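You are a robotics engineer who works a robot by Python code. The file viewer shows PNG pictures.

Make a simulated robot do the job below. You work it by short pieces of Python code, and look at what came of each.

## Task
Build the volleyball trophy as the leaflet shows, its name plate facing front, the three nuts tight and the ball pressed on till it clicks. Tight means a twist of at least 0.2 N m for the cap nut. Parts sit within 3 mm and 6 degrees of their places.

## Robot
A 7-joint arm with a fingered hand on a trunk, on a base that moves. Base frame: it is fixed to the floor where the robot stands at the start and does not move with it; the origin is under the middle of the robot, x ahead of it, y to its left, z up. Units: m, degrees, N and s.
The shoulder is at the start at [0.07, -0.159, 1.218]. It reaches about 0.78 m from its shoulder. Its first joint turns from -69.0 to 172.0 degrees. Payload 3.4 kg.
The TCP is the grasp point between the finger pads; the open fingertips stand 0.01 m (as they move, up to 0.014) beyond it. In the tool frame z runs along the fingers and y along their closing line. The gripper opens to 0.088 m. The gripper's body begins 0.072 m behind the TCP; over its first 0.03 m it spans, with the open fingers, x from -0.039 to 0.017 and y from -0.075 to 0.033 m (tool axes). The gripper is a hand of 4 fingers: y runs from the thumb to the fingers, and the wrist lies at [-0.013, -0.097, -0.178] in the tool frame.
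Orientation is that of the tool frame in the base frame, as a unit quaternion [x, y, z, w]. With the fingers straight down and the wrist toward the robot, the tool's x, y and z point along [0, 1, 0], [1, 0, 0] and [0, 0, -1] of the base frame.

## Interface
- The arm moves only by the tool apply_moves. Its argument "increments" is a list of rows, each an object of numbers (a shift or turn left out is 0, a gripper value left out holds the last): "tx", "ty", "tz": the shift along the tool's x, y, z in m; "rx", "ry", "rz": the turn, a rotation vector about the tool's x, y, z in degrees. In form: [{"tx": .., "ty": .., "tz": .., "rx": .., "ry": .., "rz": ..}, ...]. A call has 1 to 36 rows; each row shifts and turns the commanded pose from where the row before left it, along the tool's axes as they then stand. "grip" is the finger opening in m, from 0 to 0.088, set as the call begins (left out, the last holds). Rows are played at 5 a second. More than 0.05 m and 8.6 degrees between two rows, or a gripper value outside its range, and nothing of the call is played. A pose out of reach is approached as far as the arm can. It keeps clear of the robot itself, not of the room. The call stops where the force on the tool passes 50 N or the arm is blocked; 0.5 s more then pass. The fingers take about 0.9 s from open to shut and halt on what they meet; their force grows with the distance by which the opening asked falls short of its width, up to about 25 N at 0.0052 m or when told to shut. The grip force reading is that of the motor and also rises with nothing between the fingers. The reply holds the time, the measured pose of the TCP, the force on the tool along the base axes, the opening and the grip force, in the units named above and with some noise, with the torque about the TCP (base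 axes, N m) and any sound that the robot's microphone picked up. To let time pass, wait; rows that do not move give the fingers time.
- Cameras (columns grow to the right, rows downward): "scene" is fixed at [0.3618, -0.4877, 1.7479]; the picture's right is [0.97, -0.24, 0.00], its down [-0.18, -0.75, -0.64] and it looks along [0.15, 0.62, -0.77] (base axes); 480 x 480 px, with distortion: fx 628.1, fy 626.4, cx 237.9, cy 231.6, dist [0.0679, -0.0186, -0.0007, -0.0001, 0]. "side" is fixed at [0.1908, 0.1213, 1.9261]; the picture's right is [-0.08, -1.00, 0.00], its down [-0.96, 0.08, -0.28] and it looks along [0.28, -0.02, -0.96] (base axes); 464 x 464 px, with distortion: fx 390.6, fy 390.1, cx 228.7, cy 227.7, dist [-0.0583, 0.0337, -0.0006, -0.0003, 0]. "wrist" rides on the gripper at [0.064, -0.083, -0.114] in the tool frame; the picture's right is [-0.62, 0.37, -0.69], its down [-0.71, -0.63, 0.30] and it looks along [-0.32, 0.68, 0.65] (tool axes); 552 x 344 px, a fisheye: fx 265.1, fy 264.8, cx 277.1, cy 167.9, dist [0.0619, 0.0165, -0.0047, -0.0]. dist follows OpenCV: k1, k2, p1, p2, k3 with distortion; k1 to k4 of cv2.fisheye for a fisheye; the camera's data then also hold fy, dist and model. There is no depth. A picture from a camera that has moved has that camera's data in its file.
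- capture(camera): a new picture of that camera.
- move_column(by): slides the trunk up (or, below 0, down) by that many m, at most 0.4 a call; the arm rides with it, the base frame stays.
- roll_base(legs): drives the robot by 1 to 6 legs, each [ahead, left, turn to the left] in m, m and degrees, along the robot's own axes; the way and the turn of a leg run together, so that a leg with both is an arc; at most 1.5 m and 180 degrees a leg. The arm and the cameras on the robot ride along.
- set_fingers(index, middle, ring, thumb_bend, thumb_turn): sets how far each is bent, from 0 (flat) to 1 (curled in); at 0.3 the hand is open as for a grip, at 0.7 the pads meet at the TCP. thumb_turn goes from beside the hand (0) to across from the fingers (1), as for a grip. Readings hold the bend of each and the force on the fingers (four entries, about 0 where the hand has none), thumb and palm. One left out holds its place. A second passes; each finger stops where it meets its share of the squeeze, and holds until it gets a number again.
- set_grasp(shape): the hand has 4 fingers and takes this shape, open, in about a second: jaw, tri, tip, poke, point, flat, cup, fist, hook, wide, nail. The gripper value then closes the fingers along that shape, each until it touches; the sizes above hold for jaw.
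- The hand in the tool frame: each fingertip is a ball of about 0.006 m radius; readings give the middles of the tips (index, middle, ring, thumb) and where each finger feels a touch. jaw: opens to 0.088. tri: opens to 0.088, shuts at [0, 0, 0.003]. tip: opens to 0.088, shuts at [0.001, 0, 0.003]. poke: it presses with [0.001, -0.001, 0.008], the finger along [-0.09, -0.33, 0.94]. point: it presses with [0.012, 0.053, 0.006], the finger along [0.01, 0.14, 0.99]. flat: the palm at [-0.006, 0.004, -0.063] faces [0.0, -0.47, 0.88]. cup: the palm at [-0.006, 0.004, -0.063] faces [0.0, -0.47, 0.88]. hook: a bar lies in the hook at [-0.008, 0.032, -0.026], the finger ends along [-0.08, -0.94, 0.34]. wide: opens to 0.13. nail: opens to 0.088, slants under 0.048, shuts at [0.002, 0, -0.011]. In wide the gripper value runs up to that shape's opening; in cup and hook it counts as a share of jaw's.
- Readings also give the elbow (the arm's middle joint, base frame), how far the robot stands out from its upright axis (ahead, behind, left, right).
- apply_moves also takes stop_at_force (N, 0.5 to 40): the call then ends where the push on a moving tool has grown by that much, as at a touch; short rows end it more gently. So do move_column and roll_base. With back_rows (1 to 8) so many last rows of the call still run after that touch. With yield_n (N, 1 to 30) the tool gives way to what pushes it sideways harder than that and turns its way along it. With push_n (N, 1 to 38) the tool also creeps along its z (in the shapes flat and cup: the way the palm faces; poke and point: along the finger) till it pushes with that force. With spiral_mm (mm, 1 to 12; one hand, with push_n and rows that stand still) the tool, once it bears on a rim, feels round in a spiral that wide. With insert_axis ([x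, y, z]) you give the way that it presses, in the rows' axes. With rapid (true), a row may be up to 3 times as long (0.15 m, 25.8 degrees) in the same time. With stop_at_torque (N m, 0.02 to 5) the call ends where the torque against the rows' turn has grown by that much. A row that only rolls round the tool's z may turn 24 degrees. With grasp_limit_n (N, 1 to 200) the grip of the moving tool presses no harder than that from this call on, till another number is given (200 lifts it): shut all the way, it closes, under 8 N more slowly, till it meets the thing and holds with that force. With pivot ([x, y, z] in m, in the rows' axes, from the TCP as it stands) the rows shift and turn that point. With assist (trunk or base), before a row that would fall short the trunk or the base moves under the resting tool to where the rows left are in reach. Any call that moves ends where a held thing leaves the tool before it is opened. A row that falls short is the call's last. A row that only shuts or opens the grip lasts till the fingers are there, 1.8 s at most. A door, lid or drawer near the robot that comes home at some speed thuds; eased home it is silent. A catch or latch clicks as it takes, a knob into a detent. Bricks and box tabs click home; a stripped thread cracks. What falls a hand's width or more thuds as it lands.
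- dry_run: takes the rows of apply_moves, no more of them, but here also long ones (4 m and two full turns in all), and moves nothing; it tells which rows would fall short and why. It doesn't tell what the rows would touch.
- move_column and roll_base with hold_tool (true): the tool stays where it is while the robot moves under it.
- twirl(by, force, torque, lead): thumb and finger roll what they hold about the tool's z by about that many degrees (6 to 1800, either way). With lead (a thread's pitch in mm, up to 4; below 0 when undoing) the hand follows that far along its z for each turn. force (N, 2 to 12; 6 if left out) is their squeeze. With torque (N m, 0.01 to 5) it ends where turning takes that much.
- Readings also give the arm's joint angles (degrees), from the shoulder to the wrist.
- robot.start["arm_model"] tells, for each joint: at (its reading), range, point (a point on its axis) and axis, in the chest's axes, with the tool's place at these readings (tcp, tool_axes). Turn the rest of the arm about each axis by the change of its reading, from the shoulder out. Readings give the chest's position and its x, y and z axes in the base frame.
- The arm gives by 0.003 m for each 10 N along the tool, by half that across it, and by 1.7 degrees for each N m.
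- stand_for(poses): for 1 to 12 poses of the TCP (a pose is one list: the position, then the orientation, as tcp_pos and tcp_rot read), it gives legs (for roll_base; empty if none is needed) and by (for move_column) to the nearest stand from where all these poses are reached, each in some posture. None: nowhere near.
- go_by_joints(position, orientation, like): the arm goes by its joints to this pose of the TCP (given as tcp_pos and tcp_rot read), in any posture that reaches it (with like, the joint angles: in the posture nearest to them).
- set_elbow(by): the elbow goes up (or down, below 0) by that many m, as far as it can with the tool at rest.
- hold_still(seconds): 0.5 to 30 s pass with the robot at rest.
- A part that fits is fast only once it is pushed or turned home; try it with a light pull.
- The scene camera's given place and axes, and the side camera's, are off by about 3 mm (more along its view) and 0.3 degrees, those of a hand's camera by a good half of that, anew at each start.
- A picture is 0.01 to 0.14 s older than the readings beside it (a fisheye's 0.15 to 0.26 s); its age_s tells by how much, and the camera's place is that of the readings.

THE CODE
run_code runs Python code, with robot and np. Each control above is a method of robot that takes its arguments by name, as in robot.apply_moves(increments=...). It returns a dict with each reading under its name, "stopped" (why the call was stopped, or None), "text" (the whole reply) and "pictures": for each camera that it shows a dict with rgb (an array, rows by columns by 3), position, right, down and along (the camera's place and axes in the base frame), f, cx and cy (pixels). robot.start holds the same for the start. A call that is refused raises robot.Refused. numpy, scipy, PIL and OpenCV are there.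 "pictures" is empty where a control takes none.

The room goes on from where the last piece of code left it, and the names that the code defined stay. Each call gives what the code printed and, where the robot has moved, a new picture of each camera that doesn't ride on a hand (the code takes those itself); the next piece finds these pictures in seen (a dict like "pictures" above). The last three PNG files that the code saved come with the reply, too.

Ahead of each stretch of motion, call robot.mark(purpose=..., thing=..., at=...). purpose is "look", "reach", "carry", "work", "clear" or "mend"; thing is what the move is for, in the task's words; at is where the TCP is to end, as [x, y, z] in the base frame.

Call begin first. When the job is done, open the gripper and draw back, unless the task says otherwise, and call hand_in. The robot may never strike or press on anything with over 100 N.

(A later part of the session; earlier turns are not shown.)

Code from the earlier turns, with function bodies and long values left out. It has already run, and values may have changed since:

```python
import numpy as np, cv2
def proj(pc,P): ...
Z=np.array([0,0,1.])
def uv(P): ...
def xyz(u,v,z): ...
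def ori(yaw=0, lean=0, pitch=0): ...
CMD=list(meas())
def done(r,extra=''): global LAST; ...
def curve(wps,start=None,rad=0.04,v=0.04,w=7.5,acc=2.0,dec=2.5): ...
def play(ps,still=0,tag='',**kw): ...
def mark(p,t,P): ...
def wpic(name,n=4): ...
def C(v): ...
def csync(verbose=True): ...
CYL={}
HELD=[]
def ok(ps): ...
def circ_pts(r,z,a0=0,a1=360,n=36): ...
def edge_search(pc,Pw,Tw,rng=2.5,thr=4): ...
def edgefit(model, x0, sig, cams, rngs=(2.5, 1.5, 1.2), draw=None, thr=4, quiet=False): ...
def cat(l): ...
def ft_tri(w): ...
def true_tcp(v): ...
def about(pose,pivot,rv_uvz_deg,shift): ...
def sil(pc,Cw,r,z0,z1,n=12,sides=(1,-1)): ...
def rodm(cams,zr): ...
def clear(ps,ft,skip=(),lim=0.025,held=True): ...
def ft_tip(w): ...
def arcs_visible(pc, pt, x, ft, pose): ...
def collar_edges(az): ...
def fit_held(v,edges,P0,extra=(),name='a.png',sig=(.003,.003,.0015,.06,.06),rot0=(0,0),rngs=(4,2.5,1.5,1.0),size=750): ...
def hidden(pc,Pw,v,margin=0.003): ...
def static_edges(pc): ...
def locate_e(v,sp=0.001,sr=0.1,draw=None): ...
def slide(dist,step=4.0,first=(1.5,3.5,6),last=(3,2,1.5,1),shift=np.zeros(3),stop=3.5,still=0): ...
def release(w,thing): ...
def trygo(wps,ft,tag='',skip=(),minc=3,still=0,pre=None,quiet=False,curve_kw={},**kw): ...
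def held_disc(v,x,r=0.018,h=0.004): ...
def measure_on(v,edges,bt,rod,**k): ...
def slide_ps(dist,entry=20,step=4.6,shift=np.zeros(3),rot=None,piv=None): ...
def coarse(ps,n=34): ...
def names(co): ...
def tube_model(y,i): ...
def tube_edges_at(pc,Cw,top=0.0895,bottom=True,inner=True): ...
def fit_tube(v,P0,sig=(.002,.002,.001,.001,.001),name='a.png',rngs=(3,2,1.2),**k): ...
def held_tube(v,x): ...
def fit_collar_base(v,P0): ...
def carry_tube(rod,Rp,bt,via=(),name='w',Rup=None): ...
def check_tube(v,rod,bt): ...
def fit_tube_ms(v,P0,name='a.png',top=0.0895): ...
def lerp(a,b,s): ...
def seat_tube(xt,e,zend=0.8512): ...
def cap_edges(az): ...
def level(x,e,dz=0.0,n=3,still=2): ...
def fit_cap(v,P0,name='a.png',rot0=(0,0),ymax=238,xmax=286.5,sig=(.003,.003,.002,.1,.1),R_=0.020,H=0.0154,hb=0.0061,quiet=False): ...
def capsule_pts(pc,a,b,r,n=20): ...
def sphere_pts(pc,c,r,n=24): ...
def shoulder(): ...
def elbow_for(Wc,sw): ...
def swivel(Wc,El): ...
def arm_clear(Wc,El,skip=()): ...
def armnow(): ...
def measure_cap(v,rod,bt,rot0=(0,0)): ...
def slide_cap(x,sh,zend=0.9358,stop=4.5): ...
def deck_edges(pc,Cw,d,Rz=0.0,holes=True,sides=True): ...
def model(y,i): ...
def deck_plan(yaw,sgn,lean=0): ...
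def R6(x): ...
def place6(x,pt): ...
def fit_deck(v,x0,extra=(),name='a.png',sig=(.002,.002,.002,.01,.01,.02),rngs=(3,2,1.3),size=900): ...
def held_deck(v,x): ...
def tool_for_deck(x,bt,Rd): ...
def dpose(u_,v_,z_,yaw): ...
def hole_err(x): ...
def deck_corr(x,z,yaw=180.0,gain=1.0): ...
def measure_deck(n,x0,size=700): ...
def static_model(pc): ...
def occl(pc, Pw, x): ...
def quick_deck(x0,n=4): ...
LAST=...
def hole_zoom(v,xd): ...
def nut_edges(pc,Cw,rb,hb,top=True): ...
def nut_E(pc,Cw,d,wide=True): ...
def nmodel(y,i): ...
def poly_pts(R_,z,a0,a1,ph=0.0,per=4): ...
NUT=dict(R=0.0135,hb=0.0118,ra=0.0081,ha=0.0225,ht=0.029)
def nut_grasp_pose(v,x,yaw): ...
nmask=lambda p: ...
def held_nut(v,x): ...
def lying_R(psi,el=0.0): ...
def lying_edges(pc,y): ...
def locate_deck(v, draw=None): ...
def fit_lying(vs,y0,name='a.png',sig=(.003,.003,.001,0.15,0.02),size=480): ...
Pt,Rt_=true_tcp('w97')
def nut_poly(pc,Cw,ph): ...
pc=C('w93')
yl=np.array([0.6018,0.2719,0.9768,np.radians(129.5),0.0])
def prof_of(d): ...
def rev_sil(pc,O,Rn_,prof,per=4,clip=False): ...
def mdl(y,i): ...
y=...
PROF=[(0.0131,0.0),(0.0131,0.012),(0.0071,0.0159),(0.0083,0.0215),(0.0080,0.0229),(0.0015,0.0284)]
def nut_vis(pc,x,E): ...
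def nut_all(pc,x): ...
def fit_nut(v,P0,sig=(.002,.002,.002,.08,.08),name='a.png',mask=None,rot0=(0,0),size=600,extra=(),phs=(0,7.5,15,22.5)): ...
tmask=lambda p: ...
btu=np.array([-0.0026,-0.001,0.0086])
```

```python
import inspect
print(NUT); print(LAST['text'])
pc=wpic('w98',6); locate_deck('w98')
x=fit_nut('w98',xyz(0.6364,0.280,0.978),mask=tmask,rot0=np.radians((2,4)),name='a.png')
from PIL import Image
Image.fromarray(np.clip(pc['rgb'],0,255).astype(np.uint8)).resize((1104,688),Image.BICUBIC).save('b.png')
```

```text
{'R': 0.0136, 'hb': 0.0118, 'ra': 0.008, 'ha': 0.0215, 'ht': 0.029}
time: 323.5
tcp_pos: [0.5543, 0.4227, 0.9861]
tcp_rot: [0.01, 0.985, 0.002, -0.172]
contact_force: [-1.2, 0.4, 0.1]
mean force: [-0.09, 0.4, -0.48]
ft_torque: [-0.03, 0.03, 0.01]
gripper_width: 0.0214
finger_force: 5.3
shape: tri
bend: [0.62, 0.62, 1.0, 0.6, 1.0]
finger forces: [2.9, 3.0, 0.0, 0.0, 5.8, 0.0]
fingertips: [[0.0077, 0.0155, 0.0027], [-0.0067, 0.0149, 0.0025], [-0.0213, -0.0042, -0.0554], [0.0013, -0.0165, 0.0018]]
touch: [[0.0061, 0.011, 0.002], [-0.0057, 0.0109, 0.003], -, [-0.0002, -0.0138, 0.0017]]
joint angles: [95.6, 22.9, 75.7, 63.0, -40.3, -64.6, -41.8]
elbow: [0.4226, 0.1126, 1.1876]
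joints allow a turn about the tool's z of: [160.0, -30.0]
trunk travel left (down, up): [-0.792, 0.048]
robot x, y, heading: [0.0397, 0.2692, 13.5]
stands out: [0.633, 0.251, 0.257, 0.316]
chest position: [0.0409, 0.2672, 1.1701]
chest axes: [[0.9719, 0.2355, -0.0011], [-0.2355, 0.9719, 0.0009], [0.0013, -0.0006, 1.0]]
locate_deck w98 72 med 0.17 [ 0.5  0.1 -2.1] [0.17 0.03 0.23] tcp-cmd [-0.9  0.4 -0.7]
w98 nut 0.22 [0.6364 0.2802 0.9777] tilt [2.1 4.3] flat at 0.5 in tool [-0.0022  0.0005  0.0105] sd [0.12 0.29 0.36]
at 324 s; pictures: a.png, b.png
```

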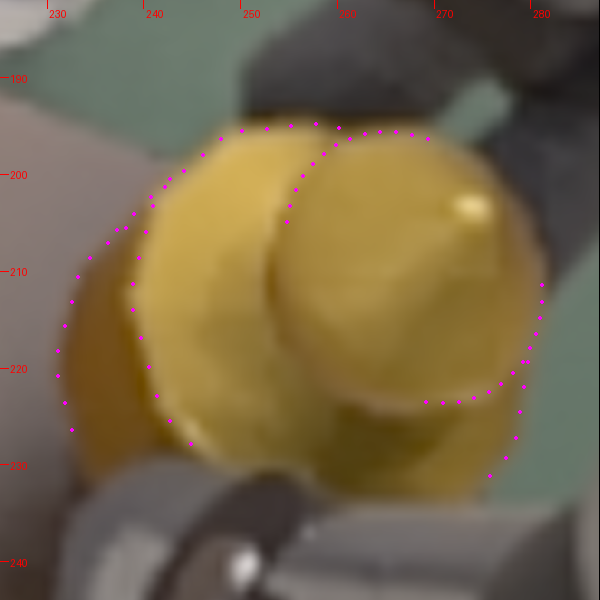

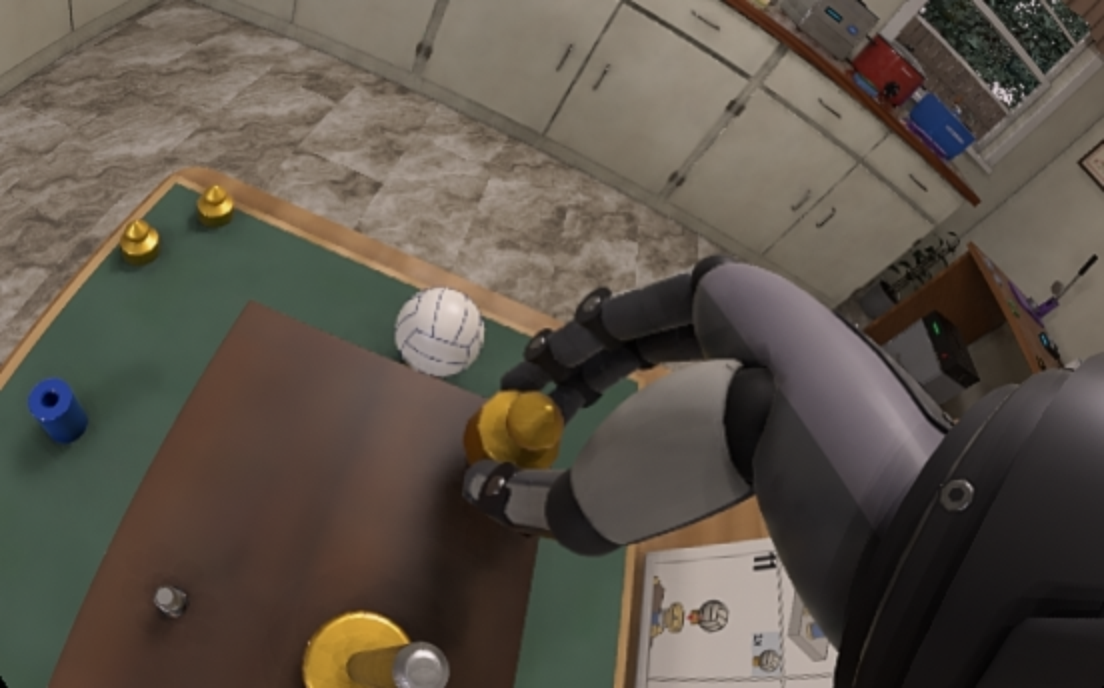

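```python
RL=np.array([0.6334,0.2804]); RR=np.array([0.6337,0.1370]); RN=np.array([0.5634,0.2085])
mark('carry','first cap nut',CMD[0]+xyz(-0.003,0,-0.003))
r=level(x,(x[0]-RL[0]-0.0002,x[1]-RL[1]),dz=-0.001,n=3,still=3)
pc=wpic('w99',6); locate_deck('w99')
x=fit_nut('w99',xyz(*RL,0.977),mask=tmask,rot0=np.radians((0,0)),name='a.png')
```

```text
(True, 'every row is in reach')
level t 325.3 uvz [0.6345 0.2801 0.9874] err mm [-0.5  0.6 -0.8] deg [-0.08  0.04  0.17] F [ 0.8  0.1 -1.1] T [0.03, -0.05, 0.0] w 0.0214 ff 6.8 [2.7, 2.9, 0.0, 0.0, 5.4, 0.0] q [98.2, 24.9, 73.7, 69.4, -43.7, -59.7, -39.6] stop None ['mean force: [0.08, -0.12, -0.53]', 'touch: [[0.0055, 0.0124, 0.0022], [-0.0059, 0.0121, 0.003], -, [0.0003, -0.0131, 0.0027]]', "joints allow a turn about the tool's z of: [150.0, -40.0]"]
locate_deck w99 68 med 0.13 [-0.8 -0.3 -1.3] [ 0.04  0.34 -0.  ] tcp-cmd [-1.4  1.2 -0.2]
w99 nut 0.23 [0.633  0.2811 0.9775] tilt [ 0.3 -0.6] flat at 29.9 in tool [-0.002   0.0003  0.0102] sd [0.16 0.31 0.41]
at 325 s; pictures: scene, side, a.png
```

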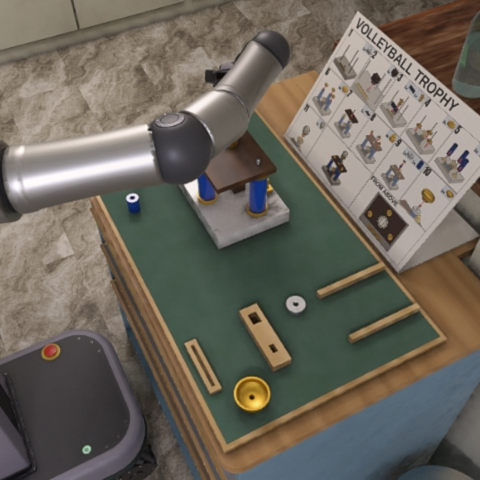

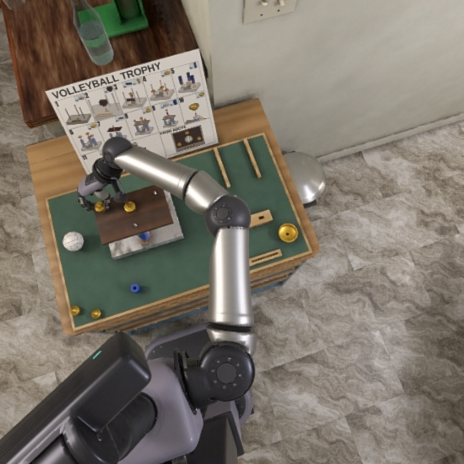

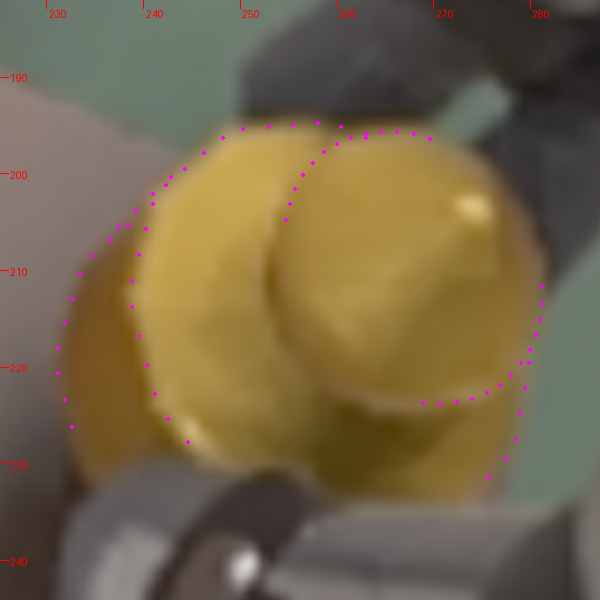

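```python
sh=xyz(0.0001,-0.0002,0)
zs=np.r_[0.8,1.8,2.6,np.arange(3.3,12.6,0.7)]
ps=[(CMD[0]+sh-Z*z/1000,CMD[1]) for z in zs]; print(ok(ps), clear(ps,ft_tri(0.026),held=False))
mark('carry','first cap nut',ps[-1][0])
r=play(ps,tag='lower nut',stop_at_force=2.2)
csync()
r=done(robot.hold_still(seconds=0.5),'hold')
pc=wpic('w100',6); locate_deck('w100')
x=fit_nut('w100',true_tcp('w100')[0]+true_tcp('w100')[1]@np.array([-0.002,0.0003,0.0102]),mask=tmask,rot0=np.radians((0,0)),name='a.png')
```

```text
(True, 'every row is in reach') {'deck2': (0.7, 'f1'), 'rodL': (10.5, 'f0'), 'capL': (11.7, 'f1'), 'tubeL': (22.3, 'f1')}
lower nut t 327.4 uvz [0.6351 0.2794 0.983 ] err mm [-0.1  0.   7.2] deg [-0.08  0.04  0.17] F [-0.2  1.3  0.4] T [0.03, -0.01, 0.0] w 0.0217 ff 6.1 [3.3, 3.0, 0.0, 0.0, 5.1, 0.0] q [97.8, 25.0, 73.6, 69.4, -43.7, -59.5, -40.0] stop stopped in row 8: the force on the tool changed by as much as was asked; the commanded pose now lies on the row's line, as far along as the tool got ['touch: [[0.0057, 0.0116, 0.002], [-0.0065, 0.0119, 0.0028], -, [0.0005, -0.0125, 0.0028]]', "joints allow a turn about the tool's z of: [140.0, -40.0]", "stopped in row 8: the force on the tool changed by as much as was asked; the commanded pose now lies on the row's line, as far along as the tool got"]
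csync [-0.7  0.6  0.8] [ 0.01 -0.13 -0.15] 0.0009 20
hold t 327.9 uvz [0.6351 0.2794 0.983 ] err mm [ 0.7 -0.6 -0.8] deg [-0.01  0.13  0.15] F [0.4 1.7 0.1] T [0.02, -0.01, 0.01] w 0.0217 ff 6.3 [3.4, 3.0, 0.1, 0.0, 5.3, 0.0] q [97.8, 24.9, 73.5, 69.4, -43.7, -59.5, -40.0] stop None ['mean force: [-0.35, 1.22, 0.03]', 'touch: [[0.0057, 0.0123, 0.0024], [-0.007, 0.0122, 0.0034], -, [0.0004, -0.0123, 0.0015]]']
locate_deck w100 64 med 0.17 [-0.4  0.5  0.3] [-0.07  0.09 -0.03] tcp-cmd [-0.4  0.1  0. ]
w100 nut 0.24 [0.6335 0.2806 0.9742] tilt [0.7 0.7] flat at 29.4 in tool [-0.002   0.0004  0.0094] sd [0.15 0.28 0.38]
at 328 s; pictures: scene, side, a.png
```

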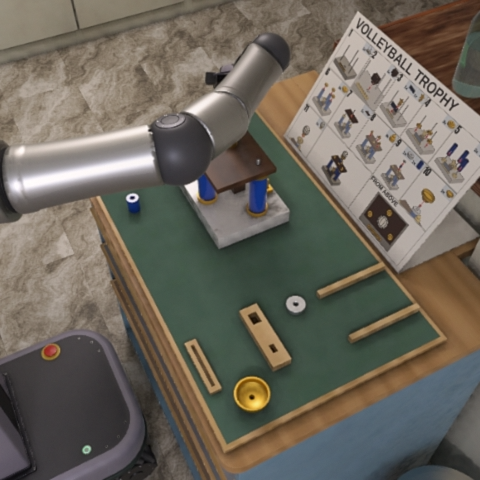

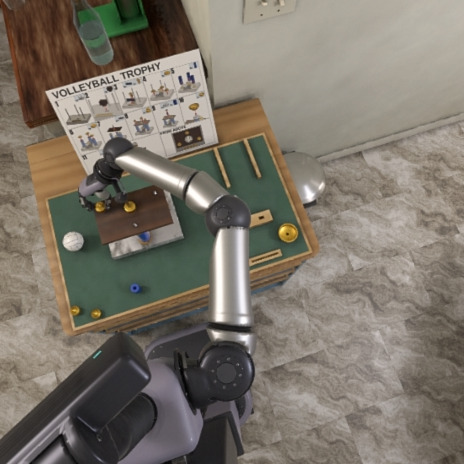

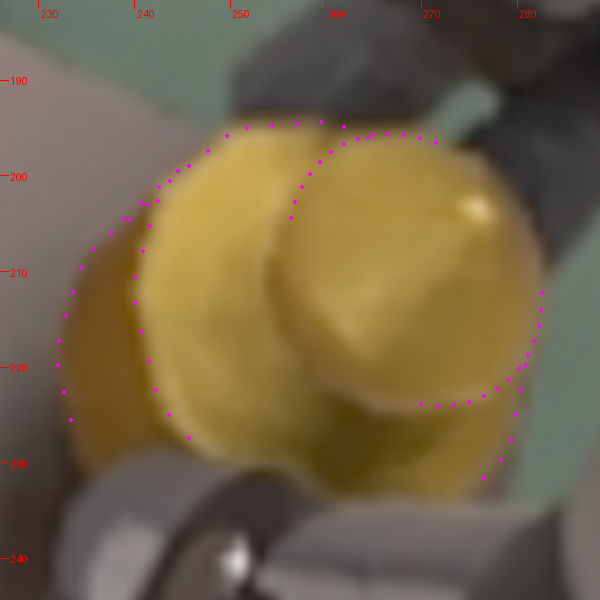

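```python
piv=CMD[0]+CMD[1]@np.array([-0.002,0.0004,0.0094])
def turn_ps(piv,deg,dz0=0.0,pitch=0.0,step=6.0,start=None):
    s0=start or (CMD[0].copy(),CMD[1].copy()); n=int(np.ceil(abs(deg)/step))+2
    sp=np.ones(n); sp[0]=0.35; sp[1]=0.75; sp[-1]=0.35; sp[-2]=0.75; a=np.cumsum(sp)/sp.sum()*deg
    return [about(s0,piv,[0,0,-t],-Z*(dz0*min(1,(i+1)/2)+pitch*t/360)) for i,t in enumerate(a)]
for d in (70,80,90,100):
    ps=turn_ps(piv,d,0.0008,0.002)
    print(d,len(ps),ok(ps),clear(ps,ft_tri(0.026),held=False))
```

```text
70 14 (True, 'every row is in reach') {'deck2': (7.5, 'f1'), 'rodL': (10.7, 'thumb'), 'stud': (17.8, 'palm'), 'capL': (18.5, 'f1')}
80 16 (True, 'every row is in reach') {'deck2': (7.4, 'f1'), 'rodL': (10.7, 'thumb'), 'stud': (16.8, 'palm'), 'capL': (18.4, 'f1')}
90 17 (True, 'every row is in reach') {'deck2': (7.4, 'f1'), 'rodL': (10.7, 'thumb'), 'stud': (15.6, 'palm'), 'capL': (18.4, 'f1')}
100 19 (True, 'every row is in reach') {'deck2': (7.3, 'f1'), 'rodL': (10.7, 'thumb'), 'stud': (13.8, 'palm'), 'capL': (18.3, 'f1')}
at 328 s; pictures: scene, side
```

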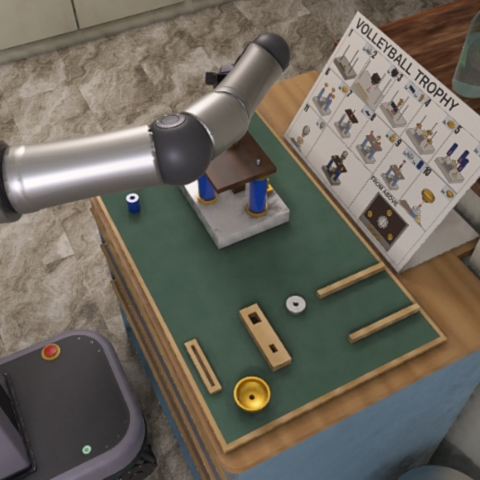

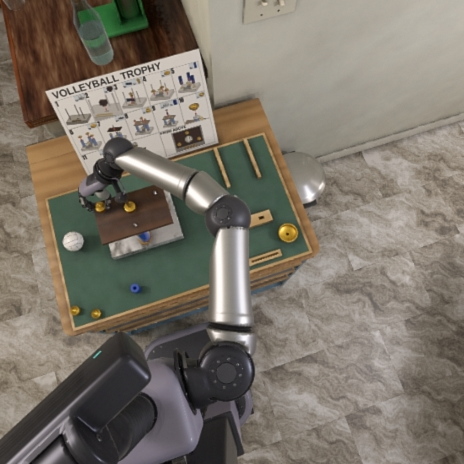

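```python
for d in (120,140,160):
    ps=turn_ps(piv,d,0.0008,0.002)
    print(d,len(ps),ok(ps),clear(ps,ft_tri(0.026),held=False))
ps=turn_ps(piv,100,0.0007,0.0015,step=4.5); print(len(ps),ok(ps))
mark('work','first cap nut',ps[-1][0])
r=play(ps,still=3,tag='start thread',stop_at_force=6)
pc=wpic('w101',6); locate_deck('w101',draw='b.png')
x=fit_nut('w101',true_tcp('w101')[0]+true_tcp('w101')[1]@np.array([-0.002,0.0003,0.0094]),mask=tmask,rot0=np.radians((0,0)),name='a.png')
```

```text
120 22 (True, 'every row is in reach') {'deck2': (7.2, 'f1'), 'rodL': (10.7, 'thumb'), 'stud': (11.2, 'palm'), 'capL': (18.2, 'f1'), 'boss': (22.8, 'f2')}
140 26 (True, 'every row is in reach') {'deck2': (7.1, 'f1'), 'rodL': (10.7, 'thumb'), 'stud': (11.4, 'palm'), 'capL': (18.1, 'f1'), 'boss': (21.9, 'f2')}
160 29 (True, 'every row is in reach') {'deck2': (7.0, 'f1'), 'rodL': (10.7, 'thumb'), 'stud': (11.3, 'palm'), 'capL': (18.0, 'f1'), 'boss': (21.9, 'f2')}
25 (True, 'every row is in reach')
start thread t 334.0 uvz [0.6343 0.2797 0.9825] err mm [ 0.9 -0.3 -0.1] deg [ 0.04 -0.    0.01] F [1.  1.  0.4] T [-0.01, 0.0, 0.01] w 0.0206 ff 5.9 [3.0, 2.3, 0.1, 0.1, 5.0, 0.0] q [131.4, 6.5, 39.3, 104.8, -102.0, -44.3, 131.3] stop None ['mean force: [-0.48, 0.21, -0.64]', 'touch: [[0.0035, 0.0119, 0.0033], [-0.006, 0.0109, 0.0029], -, [-0.0004, -0.0132, 0.0011]]', "joints allow a turn about the tool's z of: [120.0, -230.0]"]
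locate_deck w101 57 med 0.12 [-1.2  0.2  0.1] [-0.03  0.27 -0.04] tcp-cmd [ 1.4  0.2 -0.3]
w101 nut 0.25 [0.6343 0.2805 0.9727] tilt [ 3.1 -0.3] flat at 19.3 in tool [-0.0026 -0.0005  0.0094] sd [0.27 0.2  0.47]
at 334 s; pictures: scene, side, b.png, a.png
```

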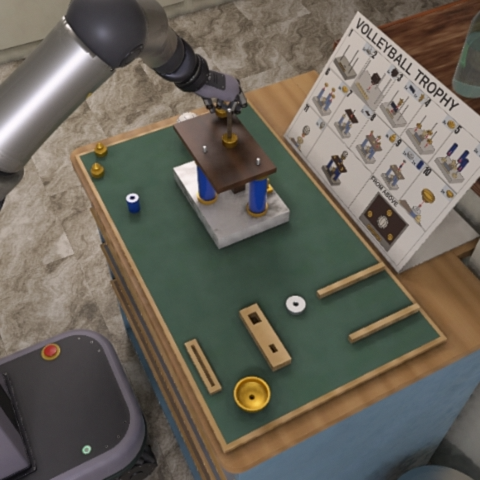

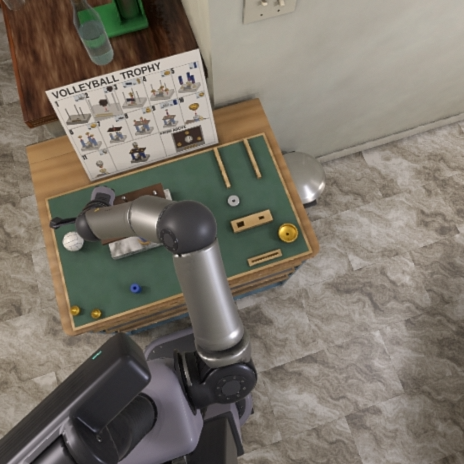

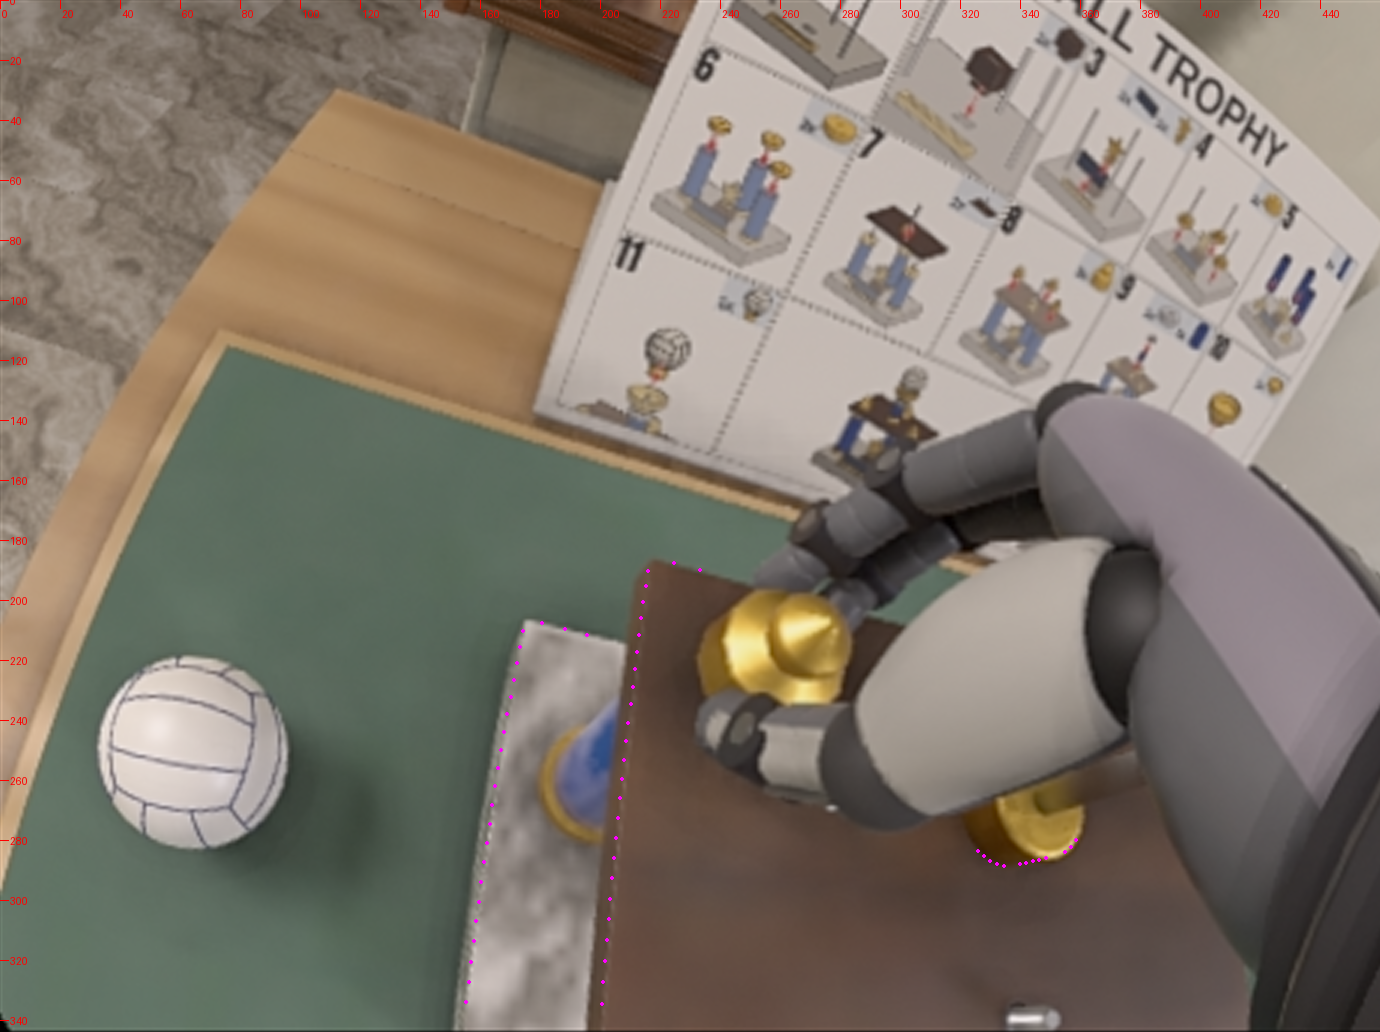

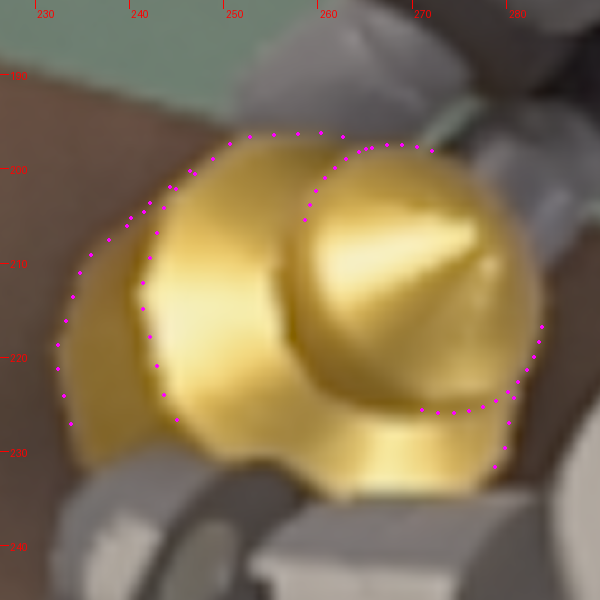

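```python
print(LAST['text'])
piv=CMD[0]+CMD[1]@np.array([-0.0023,-0.0001,0.0094])
for d in (60,80,100):
    ps=turn_ps(piv,d,0.0006,0.003,step=4.5); print(d,len(ps),ok(ps),clear(ps,ft_tri(0.026),held=False))
```

```text
time: 334.0
tcp_pos: [0.5515, 0.4201, 0.9825]
tcp_rot: [0.768, 0.626, 0.097, -0.09]
contact_force: [0.7, 1.2, 0.4]
mean force: [-0.48, 0.21, -0.64]
ft_torque: [-0.01, 0.0, 0.01]
gripper_width: 0.0206
finger_force: 5.9
shape: tri
bend: [0.62, 0.62, 1.0, 0.6, 1.0]
finger forces: [3.0, 2.3, 0.1, 0.1, 5.0, 0.0]
fingertips: [[0.006, 0.0155, 0.003], [-0.0075, 0.0157, 0.0032], [-0.0213, -0.0042, -0.0554], [0.0, -0.0169, 0.0019]]
touch: [[0.0035, 0.0119, 0.0033], [-0.006, 0.0109, 0.0029], -, [-0.0004, -0.0132, 0.0011]]
joint angles: [131.4, 6.5, 39.3, 104.8, -102.0, -44.3, 131.3]
elbow: [0.3666, 0.1692, 1.3368]
joints allow a turn about the tool's z of: [120.0, -230.0]
trunk travel left (down, up): [-0.793, 0.047]
robot x, y, heading: [0.0397, 0.2692, 13.5]
stands out: [0.576, 0.251, 0.257, 0.261]
chest position: [0.0405, 0.2675, 1.1702]
chest axes: [[0.9719, 0.2355, -0.0008], [-0.2355, 0.9719, 0.0006], [0.0009, -0.0004, 1.0]]
60 16 (True, 'every row is in reach') {'deck2': (6.4, 'f1'), 'rodL': (10.4, 'thumb'), 'stud': (11.1, 'palm'), 'capL': (17.4, 'f1'), 'boss': (21.3, 'f2')}
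80 20 (True, 'every row is in reach') {'deck2': (6.3, 'f1'), 'rodL': (10.3, 'thumb'), 'stud': (11.1, 'palm'), 'capL': (17.3, 'f1'), 'boss': (21.3, 'f2')}
100 25 (True, 'every row is in reach') {'deck2': (6.1, 'f1'), 'rodL': (10.3, 'thumb'), 'stud': (11.1, 'palm'), 'capL': (17.1, 'f1'), 'boss': (21.3, 'f2')}
at 334 s; pictures: scene, side
```

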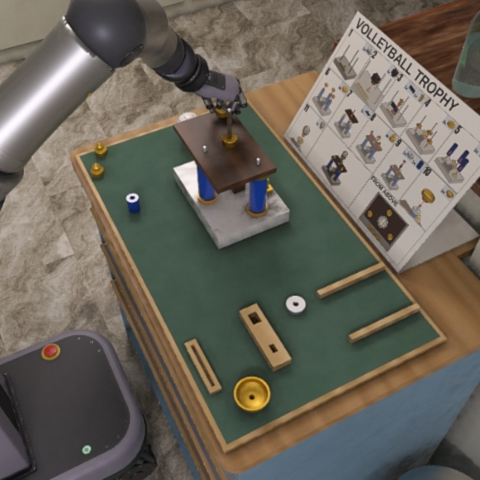

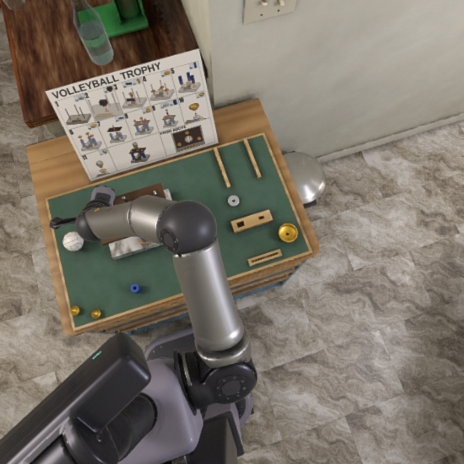

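```python
ps=turn_ps(piv,100,0.0006,0.003,step=5.0); print(len(ps),ok(ps))
mark('work','first cap nut',ps[-1][0])
r=play(ps,still=3,tag='turn',stop_at_force=6)
if r['stopped']: csync()
pc=wpic('w102',6); locate_deck('w102',draw='b.png')
x=fit_nut('w102',true_tcp('w102')[0]+true_tcp('w102')[1]@np.array([-0.002,0.0,0.0094]),mask=tmask,rot0=np.radians((0,0)),name='a.png')
print(r['fingertips'])
```

```text
22 (True, 'every row is in reach')
turn t 339.9 uvz [0.6345 0.2808 0.9821] err mm [1.5 0.6 0.9] deg [0.15 0.19 0.03] F [-1.1  1.2 -1.3] T [0.04, -0.01, -0.03] w 0.0193 ff 5.8 [2.0, 2.9, 0.0, 0.0, 4.6, 0.0] q [108.2, -21.9, 34.2, 40.7, -48.0, -103.4, 172.7] stop None ['mean force: [-0.33, 0.05, -0.52]', 'touch: [[0.0049, 0.0109, 0.0027], [-0.0073, 0.0117, 0.0029], -, [-0.0014, -0.0123, 0.0019]]', "joints allow a turn about the tool's z of: [0.0, 0.0]"]
locate_deck w102 153 med 0.25 [-1.6 -0.4  0.9] [0.21 0.58 0.11] tcp-cmd [ 1.7 -1.  -0.9]
w102 nut 0.24 [0.6344 0.2797 0.9699] tilt [-1.8 -3.8] flat at 6.0 in tool [-0.0032 -0.0001  0.01  ] sd [0.26 0.25 0.42]
[[0.0078, 0.0147, 0.0028], [-0.0083, 0.0159, 0.0035], [-0.0213, -0.0042, -0.0554], [-0.0001, -0.0167, 0.0027]]
at 340 s; pictures: scene, side, b.png, a.png
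```

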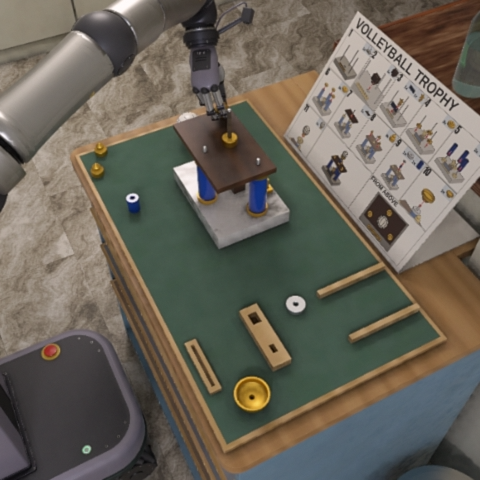

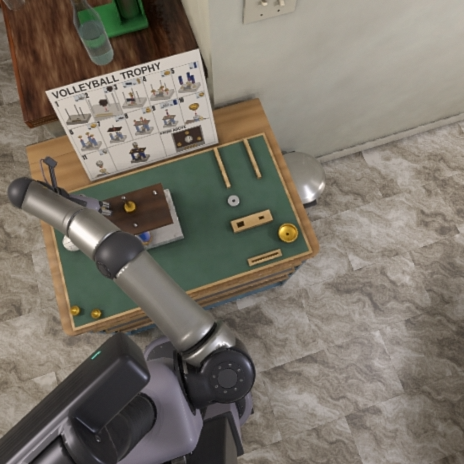

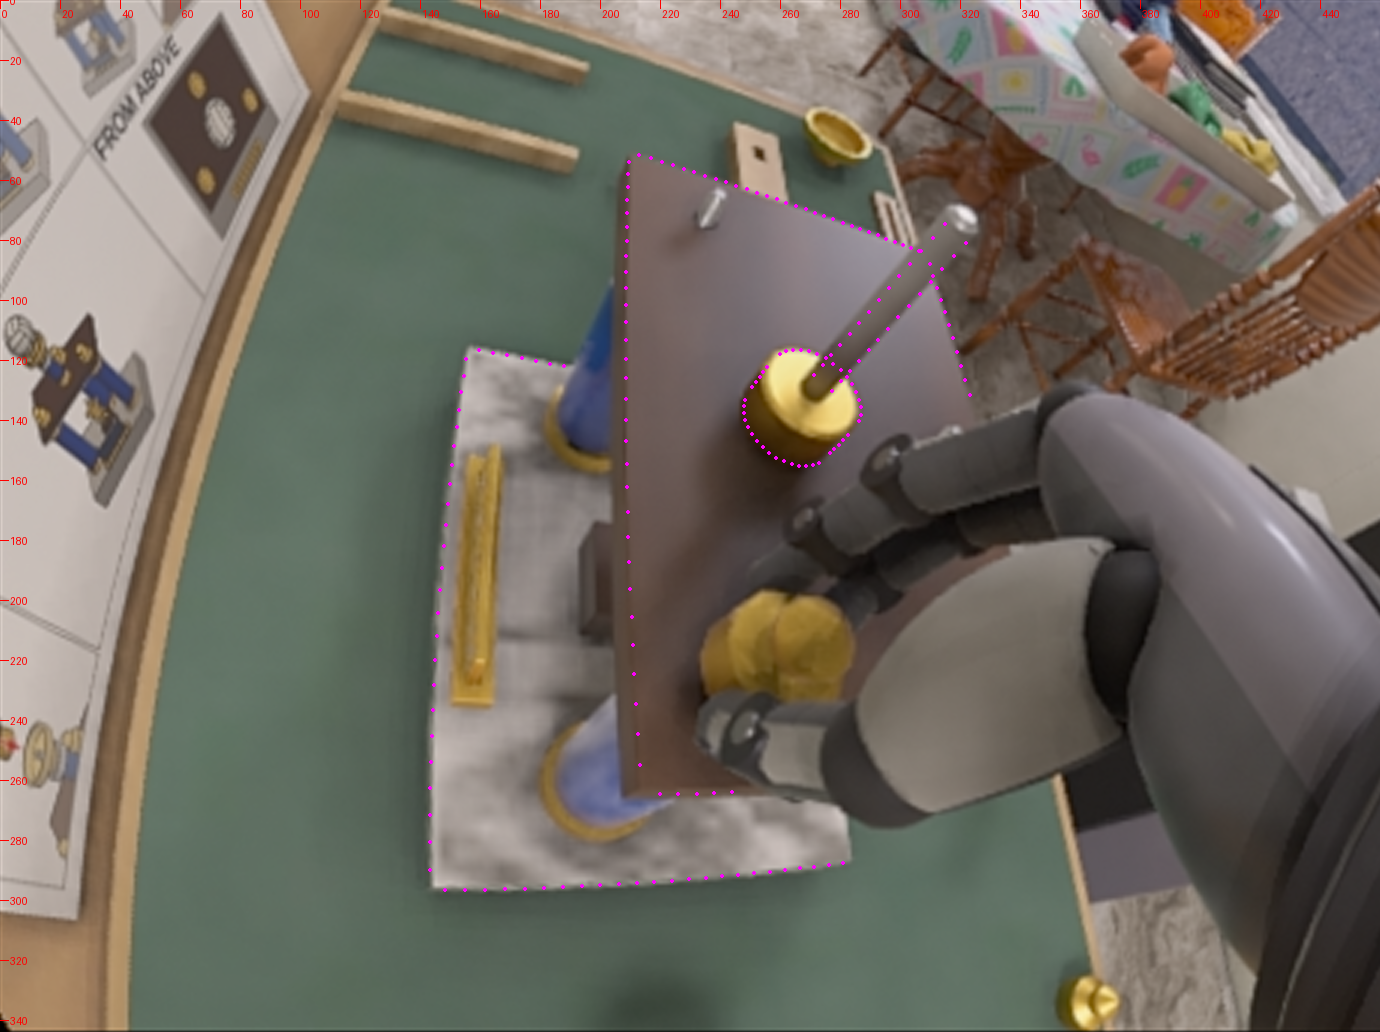

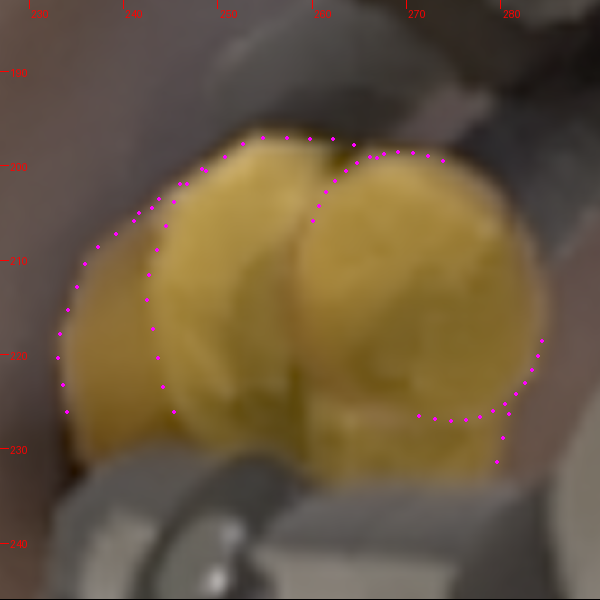

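```python
a0=(CMD[0].copy(),CMD[1].copy()); pv=CMD[0]+CMD[1]@np.array([-0.0032,-0.0001,0.010])+Z*0.002
t=about(a0,pv,[1.3,3.0,0],xyz(-0.0005,0.0002,0))
zs=np.arange(0.5,5.6,0.6)
ps=[(lerp(a0,t,min(1,(i+1)/4))[0]-Z*z/1000,lerp(a0,t,min(1,(i+1)/4))[1]) for i,z in enumerate(zs)]
g=ok(ps); print(g,clear(ps,ft_tri(0.026),held=False))
if g[0]:
    mark('work','first cap nut',ps[-1][0])
    r=play(ps,still=0,tag='lower nut',stop_at_force=2.2)
    if r['stopped']: csync()
    r=done(robot.hold_still(seconds=0.5),'hold')
    pc=wpic('w103',6); locate_deck('w103')
    x=fit_nut('w103',true_tcp('w103')[0]+true_tcp('w103')[1]@np.array([-0.003,0.0,0.0096]),mask=tmask,rot0=np.radians((0,0)),name='a.png')
    print(r['fingertips'])
```

```text
(True, 'every row is in reach') {'deck2': (1.3, 'f1'), 'rodL': (9.8, 'thumb'), 'capL': (12.4, 'f1'), 'tubeL': (23.1, 'f1')}
lower nut t 342.0 uvz [0.6352 0.28   0.9764] err mm [ 2.3 -0.2  0.5] deg [ 0.2  -0.13 -0.06] F [-0.7  1.4  0.7] T [0.0, 0.04, 0.03] w 0.0189 ff 5.5 [1.8, 2.7, 0.1, 0.0, 5.1, 0.1] q [105.6, -22.1, 34.0, 36.4, -47.5, -105.3, 169.5] stop None ['touch: [[0.0053, 0.0107, 0.0018], [-0.0066, 0.0107, 0.003], -, [-0.0016, -0.0133, 0.0021]]', "joints allow a turn about the tool's z of: [0.0, -10.0]"]
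hold t 342.5 uvz [0.6353 0.2799 0.9764] err mm [ 2.4 -0.3  0.5] deg [ 0.2  -0.13 -0.06] F [-0.6  2.6  0.6] T [-0.02, 0.01, 0.0] w 0.0189 ff 5.9 [1.7, 2.8, 0.1, 0.0, 4.9, 0.1] q [105.6, -22.0, 33.9, 36.5, -47.5, -105.3, 169.5] stop None ['mean force: [-0.99, 1.32, 0.75]', 'touch: [[0.0049, 0.0095, 0.0022], [-0.0072, 0.0109, 0.0026], -, [-0.0015, -0.0122, 0.0016]]']
locate_deck w103 161 med 0.25 [-1.4 -0.9  1.7] [ 0.01  0.39 -0.01] tcp-cmd [ 2.  -2.   0.2]
w103 nut 0.22 [0.6333 0.2793 0.9656] tilt [-0.3  0.4] flat at 7.4 in tool [-0.0041  0.0001  0.0099] sd [0.26 0.24 0.45]
[[0.0068, 0.0138, 0.0027], [-0.0083, 0.0159, 0.0035], [-0.0213, -0.0042, -0.0554], [-0.0001, -0.0167, 0.0027]]
at 342 s; pictures: scene, side, a.png
```

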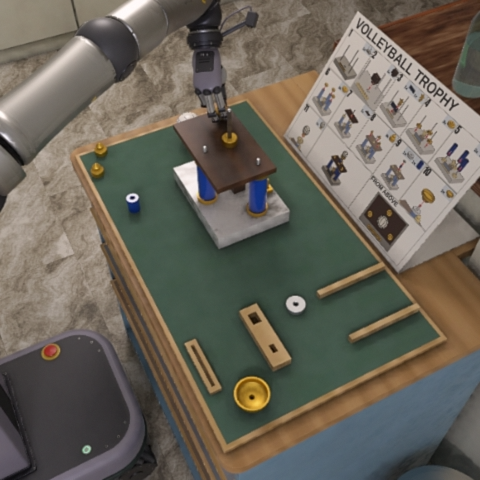

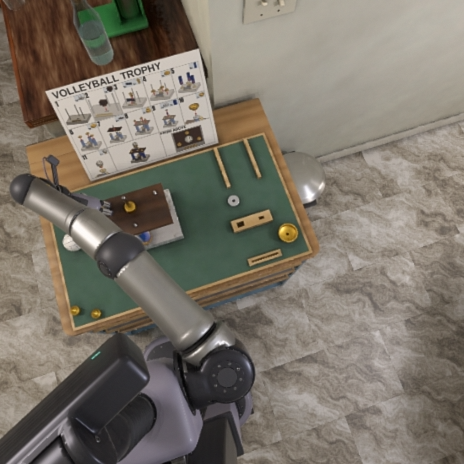

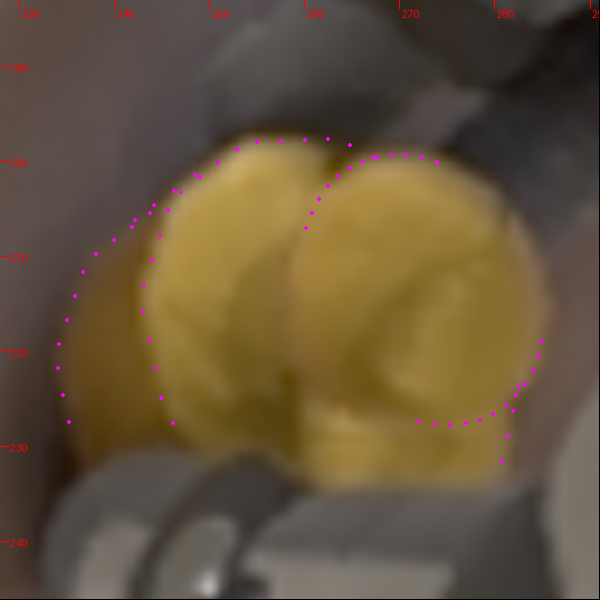

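```python
HELD[:]=[]
CYL['nutL']=(xyz(*RL,0)[:2] ,0.0137,0.9635,0.978); CYL['acornL']=(xyz(*RL,0)[:2],0.0085,0.978,0.995)
print({k:(np.round(v[0][:2],3),v[1:]) for k,v in CYL.items()})
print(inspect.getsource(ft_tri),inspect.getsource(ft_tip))
P0=CMD[0].copy()
wps=[(P0+Z*0.008,CMD[1]),(xyz(*RL,0.992),ori(-65,-6,0)),(xyz(*RL,0.992),ori(0,0,0))]
ps=curve(wps,rad=0.006,w=8.3); print(len(ps),ok(ps),clear(ps,ft_tri(0.044),held=False))
```

```text
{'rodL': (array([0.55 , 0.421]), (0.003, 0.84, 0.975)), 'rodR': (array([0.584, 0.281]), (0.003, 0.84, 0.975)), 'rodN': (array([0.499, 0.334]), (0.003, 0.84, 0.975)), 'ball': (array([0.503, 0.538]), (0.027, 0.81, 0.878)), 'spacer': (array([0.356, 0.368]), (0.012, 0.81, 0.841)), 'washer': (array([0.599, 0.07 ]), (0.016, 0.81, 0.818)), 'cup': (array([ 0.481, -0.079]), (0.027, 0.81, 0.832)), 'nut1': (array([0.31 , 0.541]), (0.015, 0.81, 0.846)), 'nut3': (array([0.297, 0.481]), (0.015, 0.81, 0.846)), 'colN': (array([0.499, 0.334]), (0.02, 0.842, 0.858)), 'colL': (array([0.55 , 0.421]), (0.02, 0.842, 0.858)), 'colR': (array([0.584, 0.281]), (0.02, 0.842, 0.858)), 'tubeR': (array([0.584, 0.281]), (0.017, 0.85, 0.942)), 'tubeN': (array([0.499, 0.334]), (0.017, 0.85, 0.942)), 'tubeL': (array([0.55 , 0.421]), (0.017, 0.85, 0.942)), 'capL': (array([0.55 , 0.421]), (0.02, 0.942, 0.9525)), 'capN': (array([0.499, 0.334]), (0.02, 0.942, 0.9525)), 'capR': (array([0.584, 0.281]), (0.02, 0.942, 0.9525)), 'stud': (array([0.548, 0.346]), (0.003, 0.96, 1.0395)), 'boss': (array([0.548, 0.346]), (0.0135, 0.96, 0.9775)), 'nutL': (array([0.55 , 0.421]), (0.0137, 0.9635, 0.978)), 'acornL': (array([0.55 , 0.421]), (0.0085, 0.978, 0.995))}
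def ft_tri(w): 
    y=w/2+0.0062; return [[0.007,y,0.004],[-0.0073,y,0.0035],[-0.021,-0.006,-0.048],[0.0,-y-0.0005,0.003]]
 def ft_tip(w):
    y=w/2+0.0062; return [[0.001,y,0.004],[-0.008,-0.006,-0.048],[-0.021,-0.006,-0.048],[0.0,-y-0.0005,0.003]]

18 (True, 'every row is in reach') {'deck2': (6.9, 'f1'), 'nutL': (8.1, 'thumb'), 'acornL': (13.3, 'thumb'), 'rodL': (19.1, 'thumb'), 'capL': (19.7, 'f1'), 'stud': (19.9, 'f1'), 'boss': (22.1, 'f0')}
at 342 s; pictures: scene, side
```

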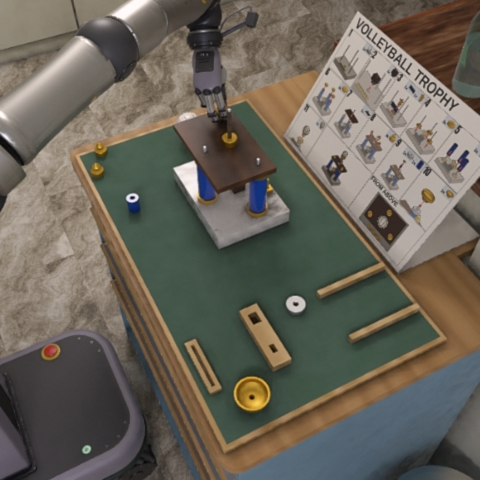

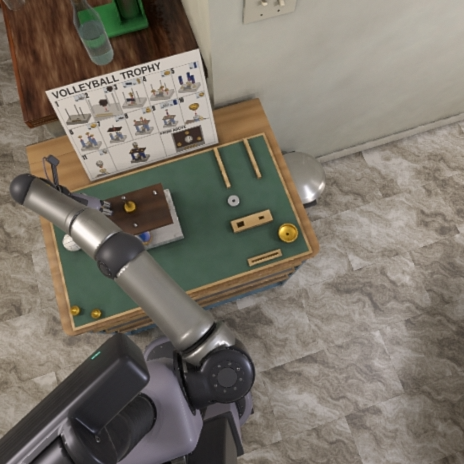

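```python
release(0.042,'first cap nut')
mark('reach','first cap nut',xyz(*RL,0.977))
wps=[(P0+Z*0.008,CMD[1]),(xyz(*RL,0.990),ori(-65,-6,0)),(xyz(*RL,0.987),ori(0,0,0))]
r=trygo(wps,ft_tri(0.042),'back',curve_kw=dict(rad=0.006,w=8.3))
r=done(robot.set_grasp(shape='tip'),'shape'); print(r['fingertips'])
pc=wpic('w104',6); locate_deck('w104',draw='b.png')
x=fit_nut('w104',xyz(*RL,0.9656),rot0=np.radians((0,0)),name='a.png')
```

```text
open t 344.0 uvz [0.636  0.2793 0.9768] err mm [ 3.  -1.   0.9] deg [ 0.2  -0.13 -0.06] F [-0.2  1.1  0.3] T [0.0, 0.02, -0.03] w 0.0416 ff 0.1 [0.0, 0.0, 0.0, 0.0, 0.1, 0.0] q [105.6, -22.0, 33.9, 36.5, -47.6, -105.2, 169.5] stop None ['mean force: [-0.47, 0.2, 0.03]', "joints allow a turn about the tool's z of: [0.0, -10.0]"]
back 18 (True, 'every row is in reach') {'deck2': (6.9, 'f1'), 'nutL': (7.1, 'thumb'), 'acornL': (12.3, 'thumb'), 'rodL': (18.1, 'thumb'), 'capL': (19.3, 'f1'), 'stud': (20.2, 'f1'), 'boss': (22.8, 'f0')}
back t 348.2 uvz [0.6349 0.2793 0.9873] err mm [ 1.5 -1.1  0.3] deg [-0.   -0.    0.15] F [-0.4  0.3 -0.3] T [0.03, 0.03, 0.02] w 0.0418 ff 0.0 [0.0, 0.0, 0.0, 0.0, 0.0, 0.0] q [133.4, 4.5, 37.2, 101.5, -94.7, -37.6, 96.3] stop None ["joints allow a turn about the tool's z of: [120.0, -30.0]"]
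shape t 349.1 uvz [0.6349 0.2792 0.9877] err mm [ 1.5 -1.2  0.7] deg [ 0.07 -0.09 -0.01] F [0.5 0.3 0.3] T [-0.02, -0.02, 0.0] w 0.0764 ff 0.1 [0.0, 0.0, 0.0, 0.0, 0.0, 0.0] q [133.4, 4.5, 37.2, 101.6, -94.7, -37.6, 96.4] stop None []
[[-0.0005, 0.0478, 0.0014], [-0.0087, -0.003, -0.0358], [-0.0213, -0.0059, -0.0459], [0.0001, -0.0496, 0.0008]]
locate_deck w104 102 med 0.19 [-2.  -0.2 -0.7] [ 0.07  0.49 -0.05] tcp-cmd [ 0.3 -0.5  1.7]
w104 nut 0.28 [0.6325 0.281  0.9687] tilt [-0.4  0.1] flat at 6.8 in tool [ 0.0012 -0.0014  0.02  ] sd [0.23 0.17 0.36]
at 349 s; pictures: scene, side, b.png, a.png
```

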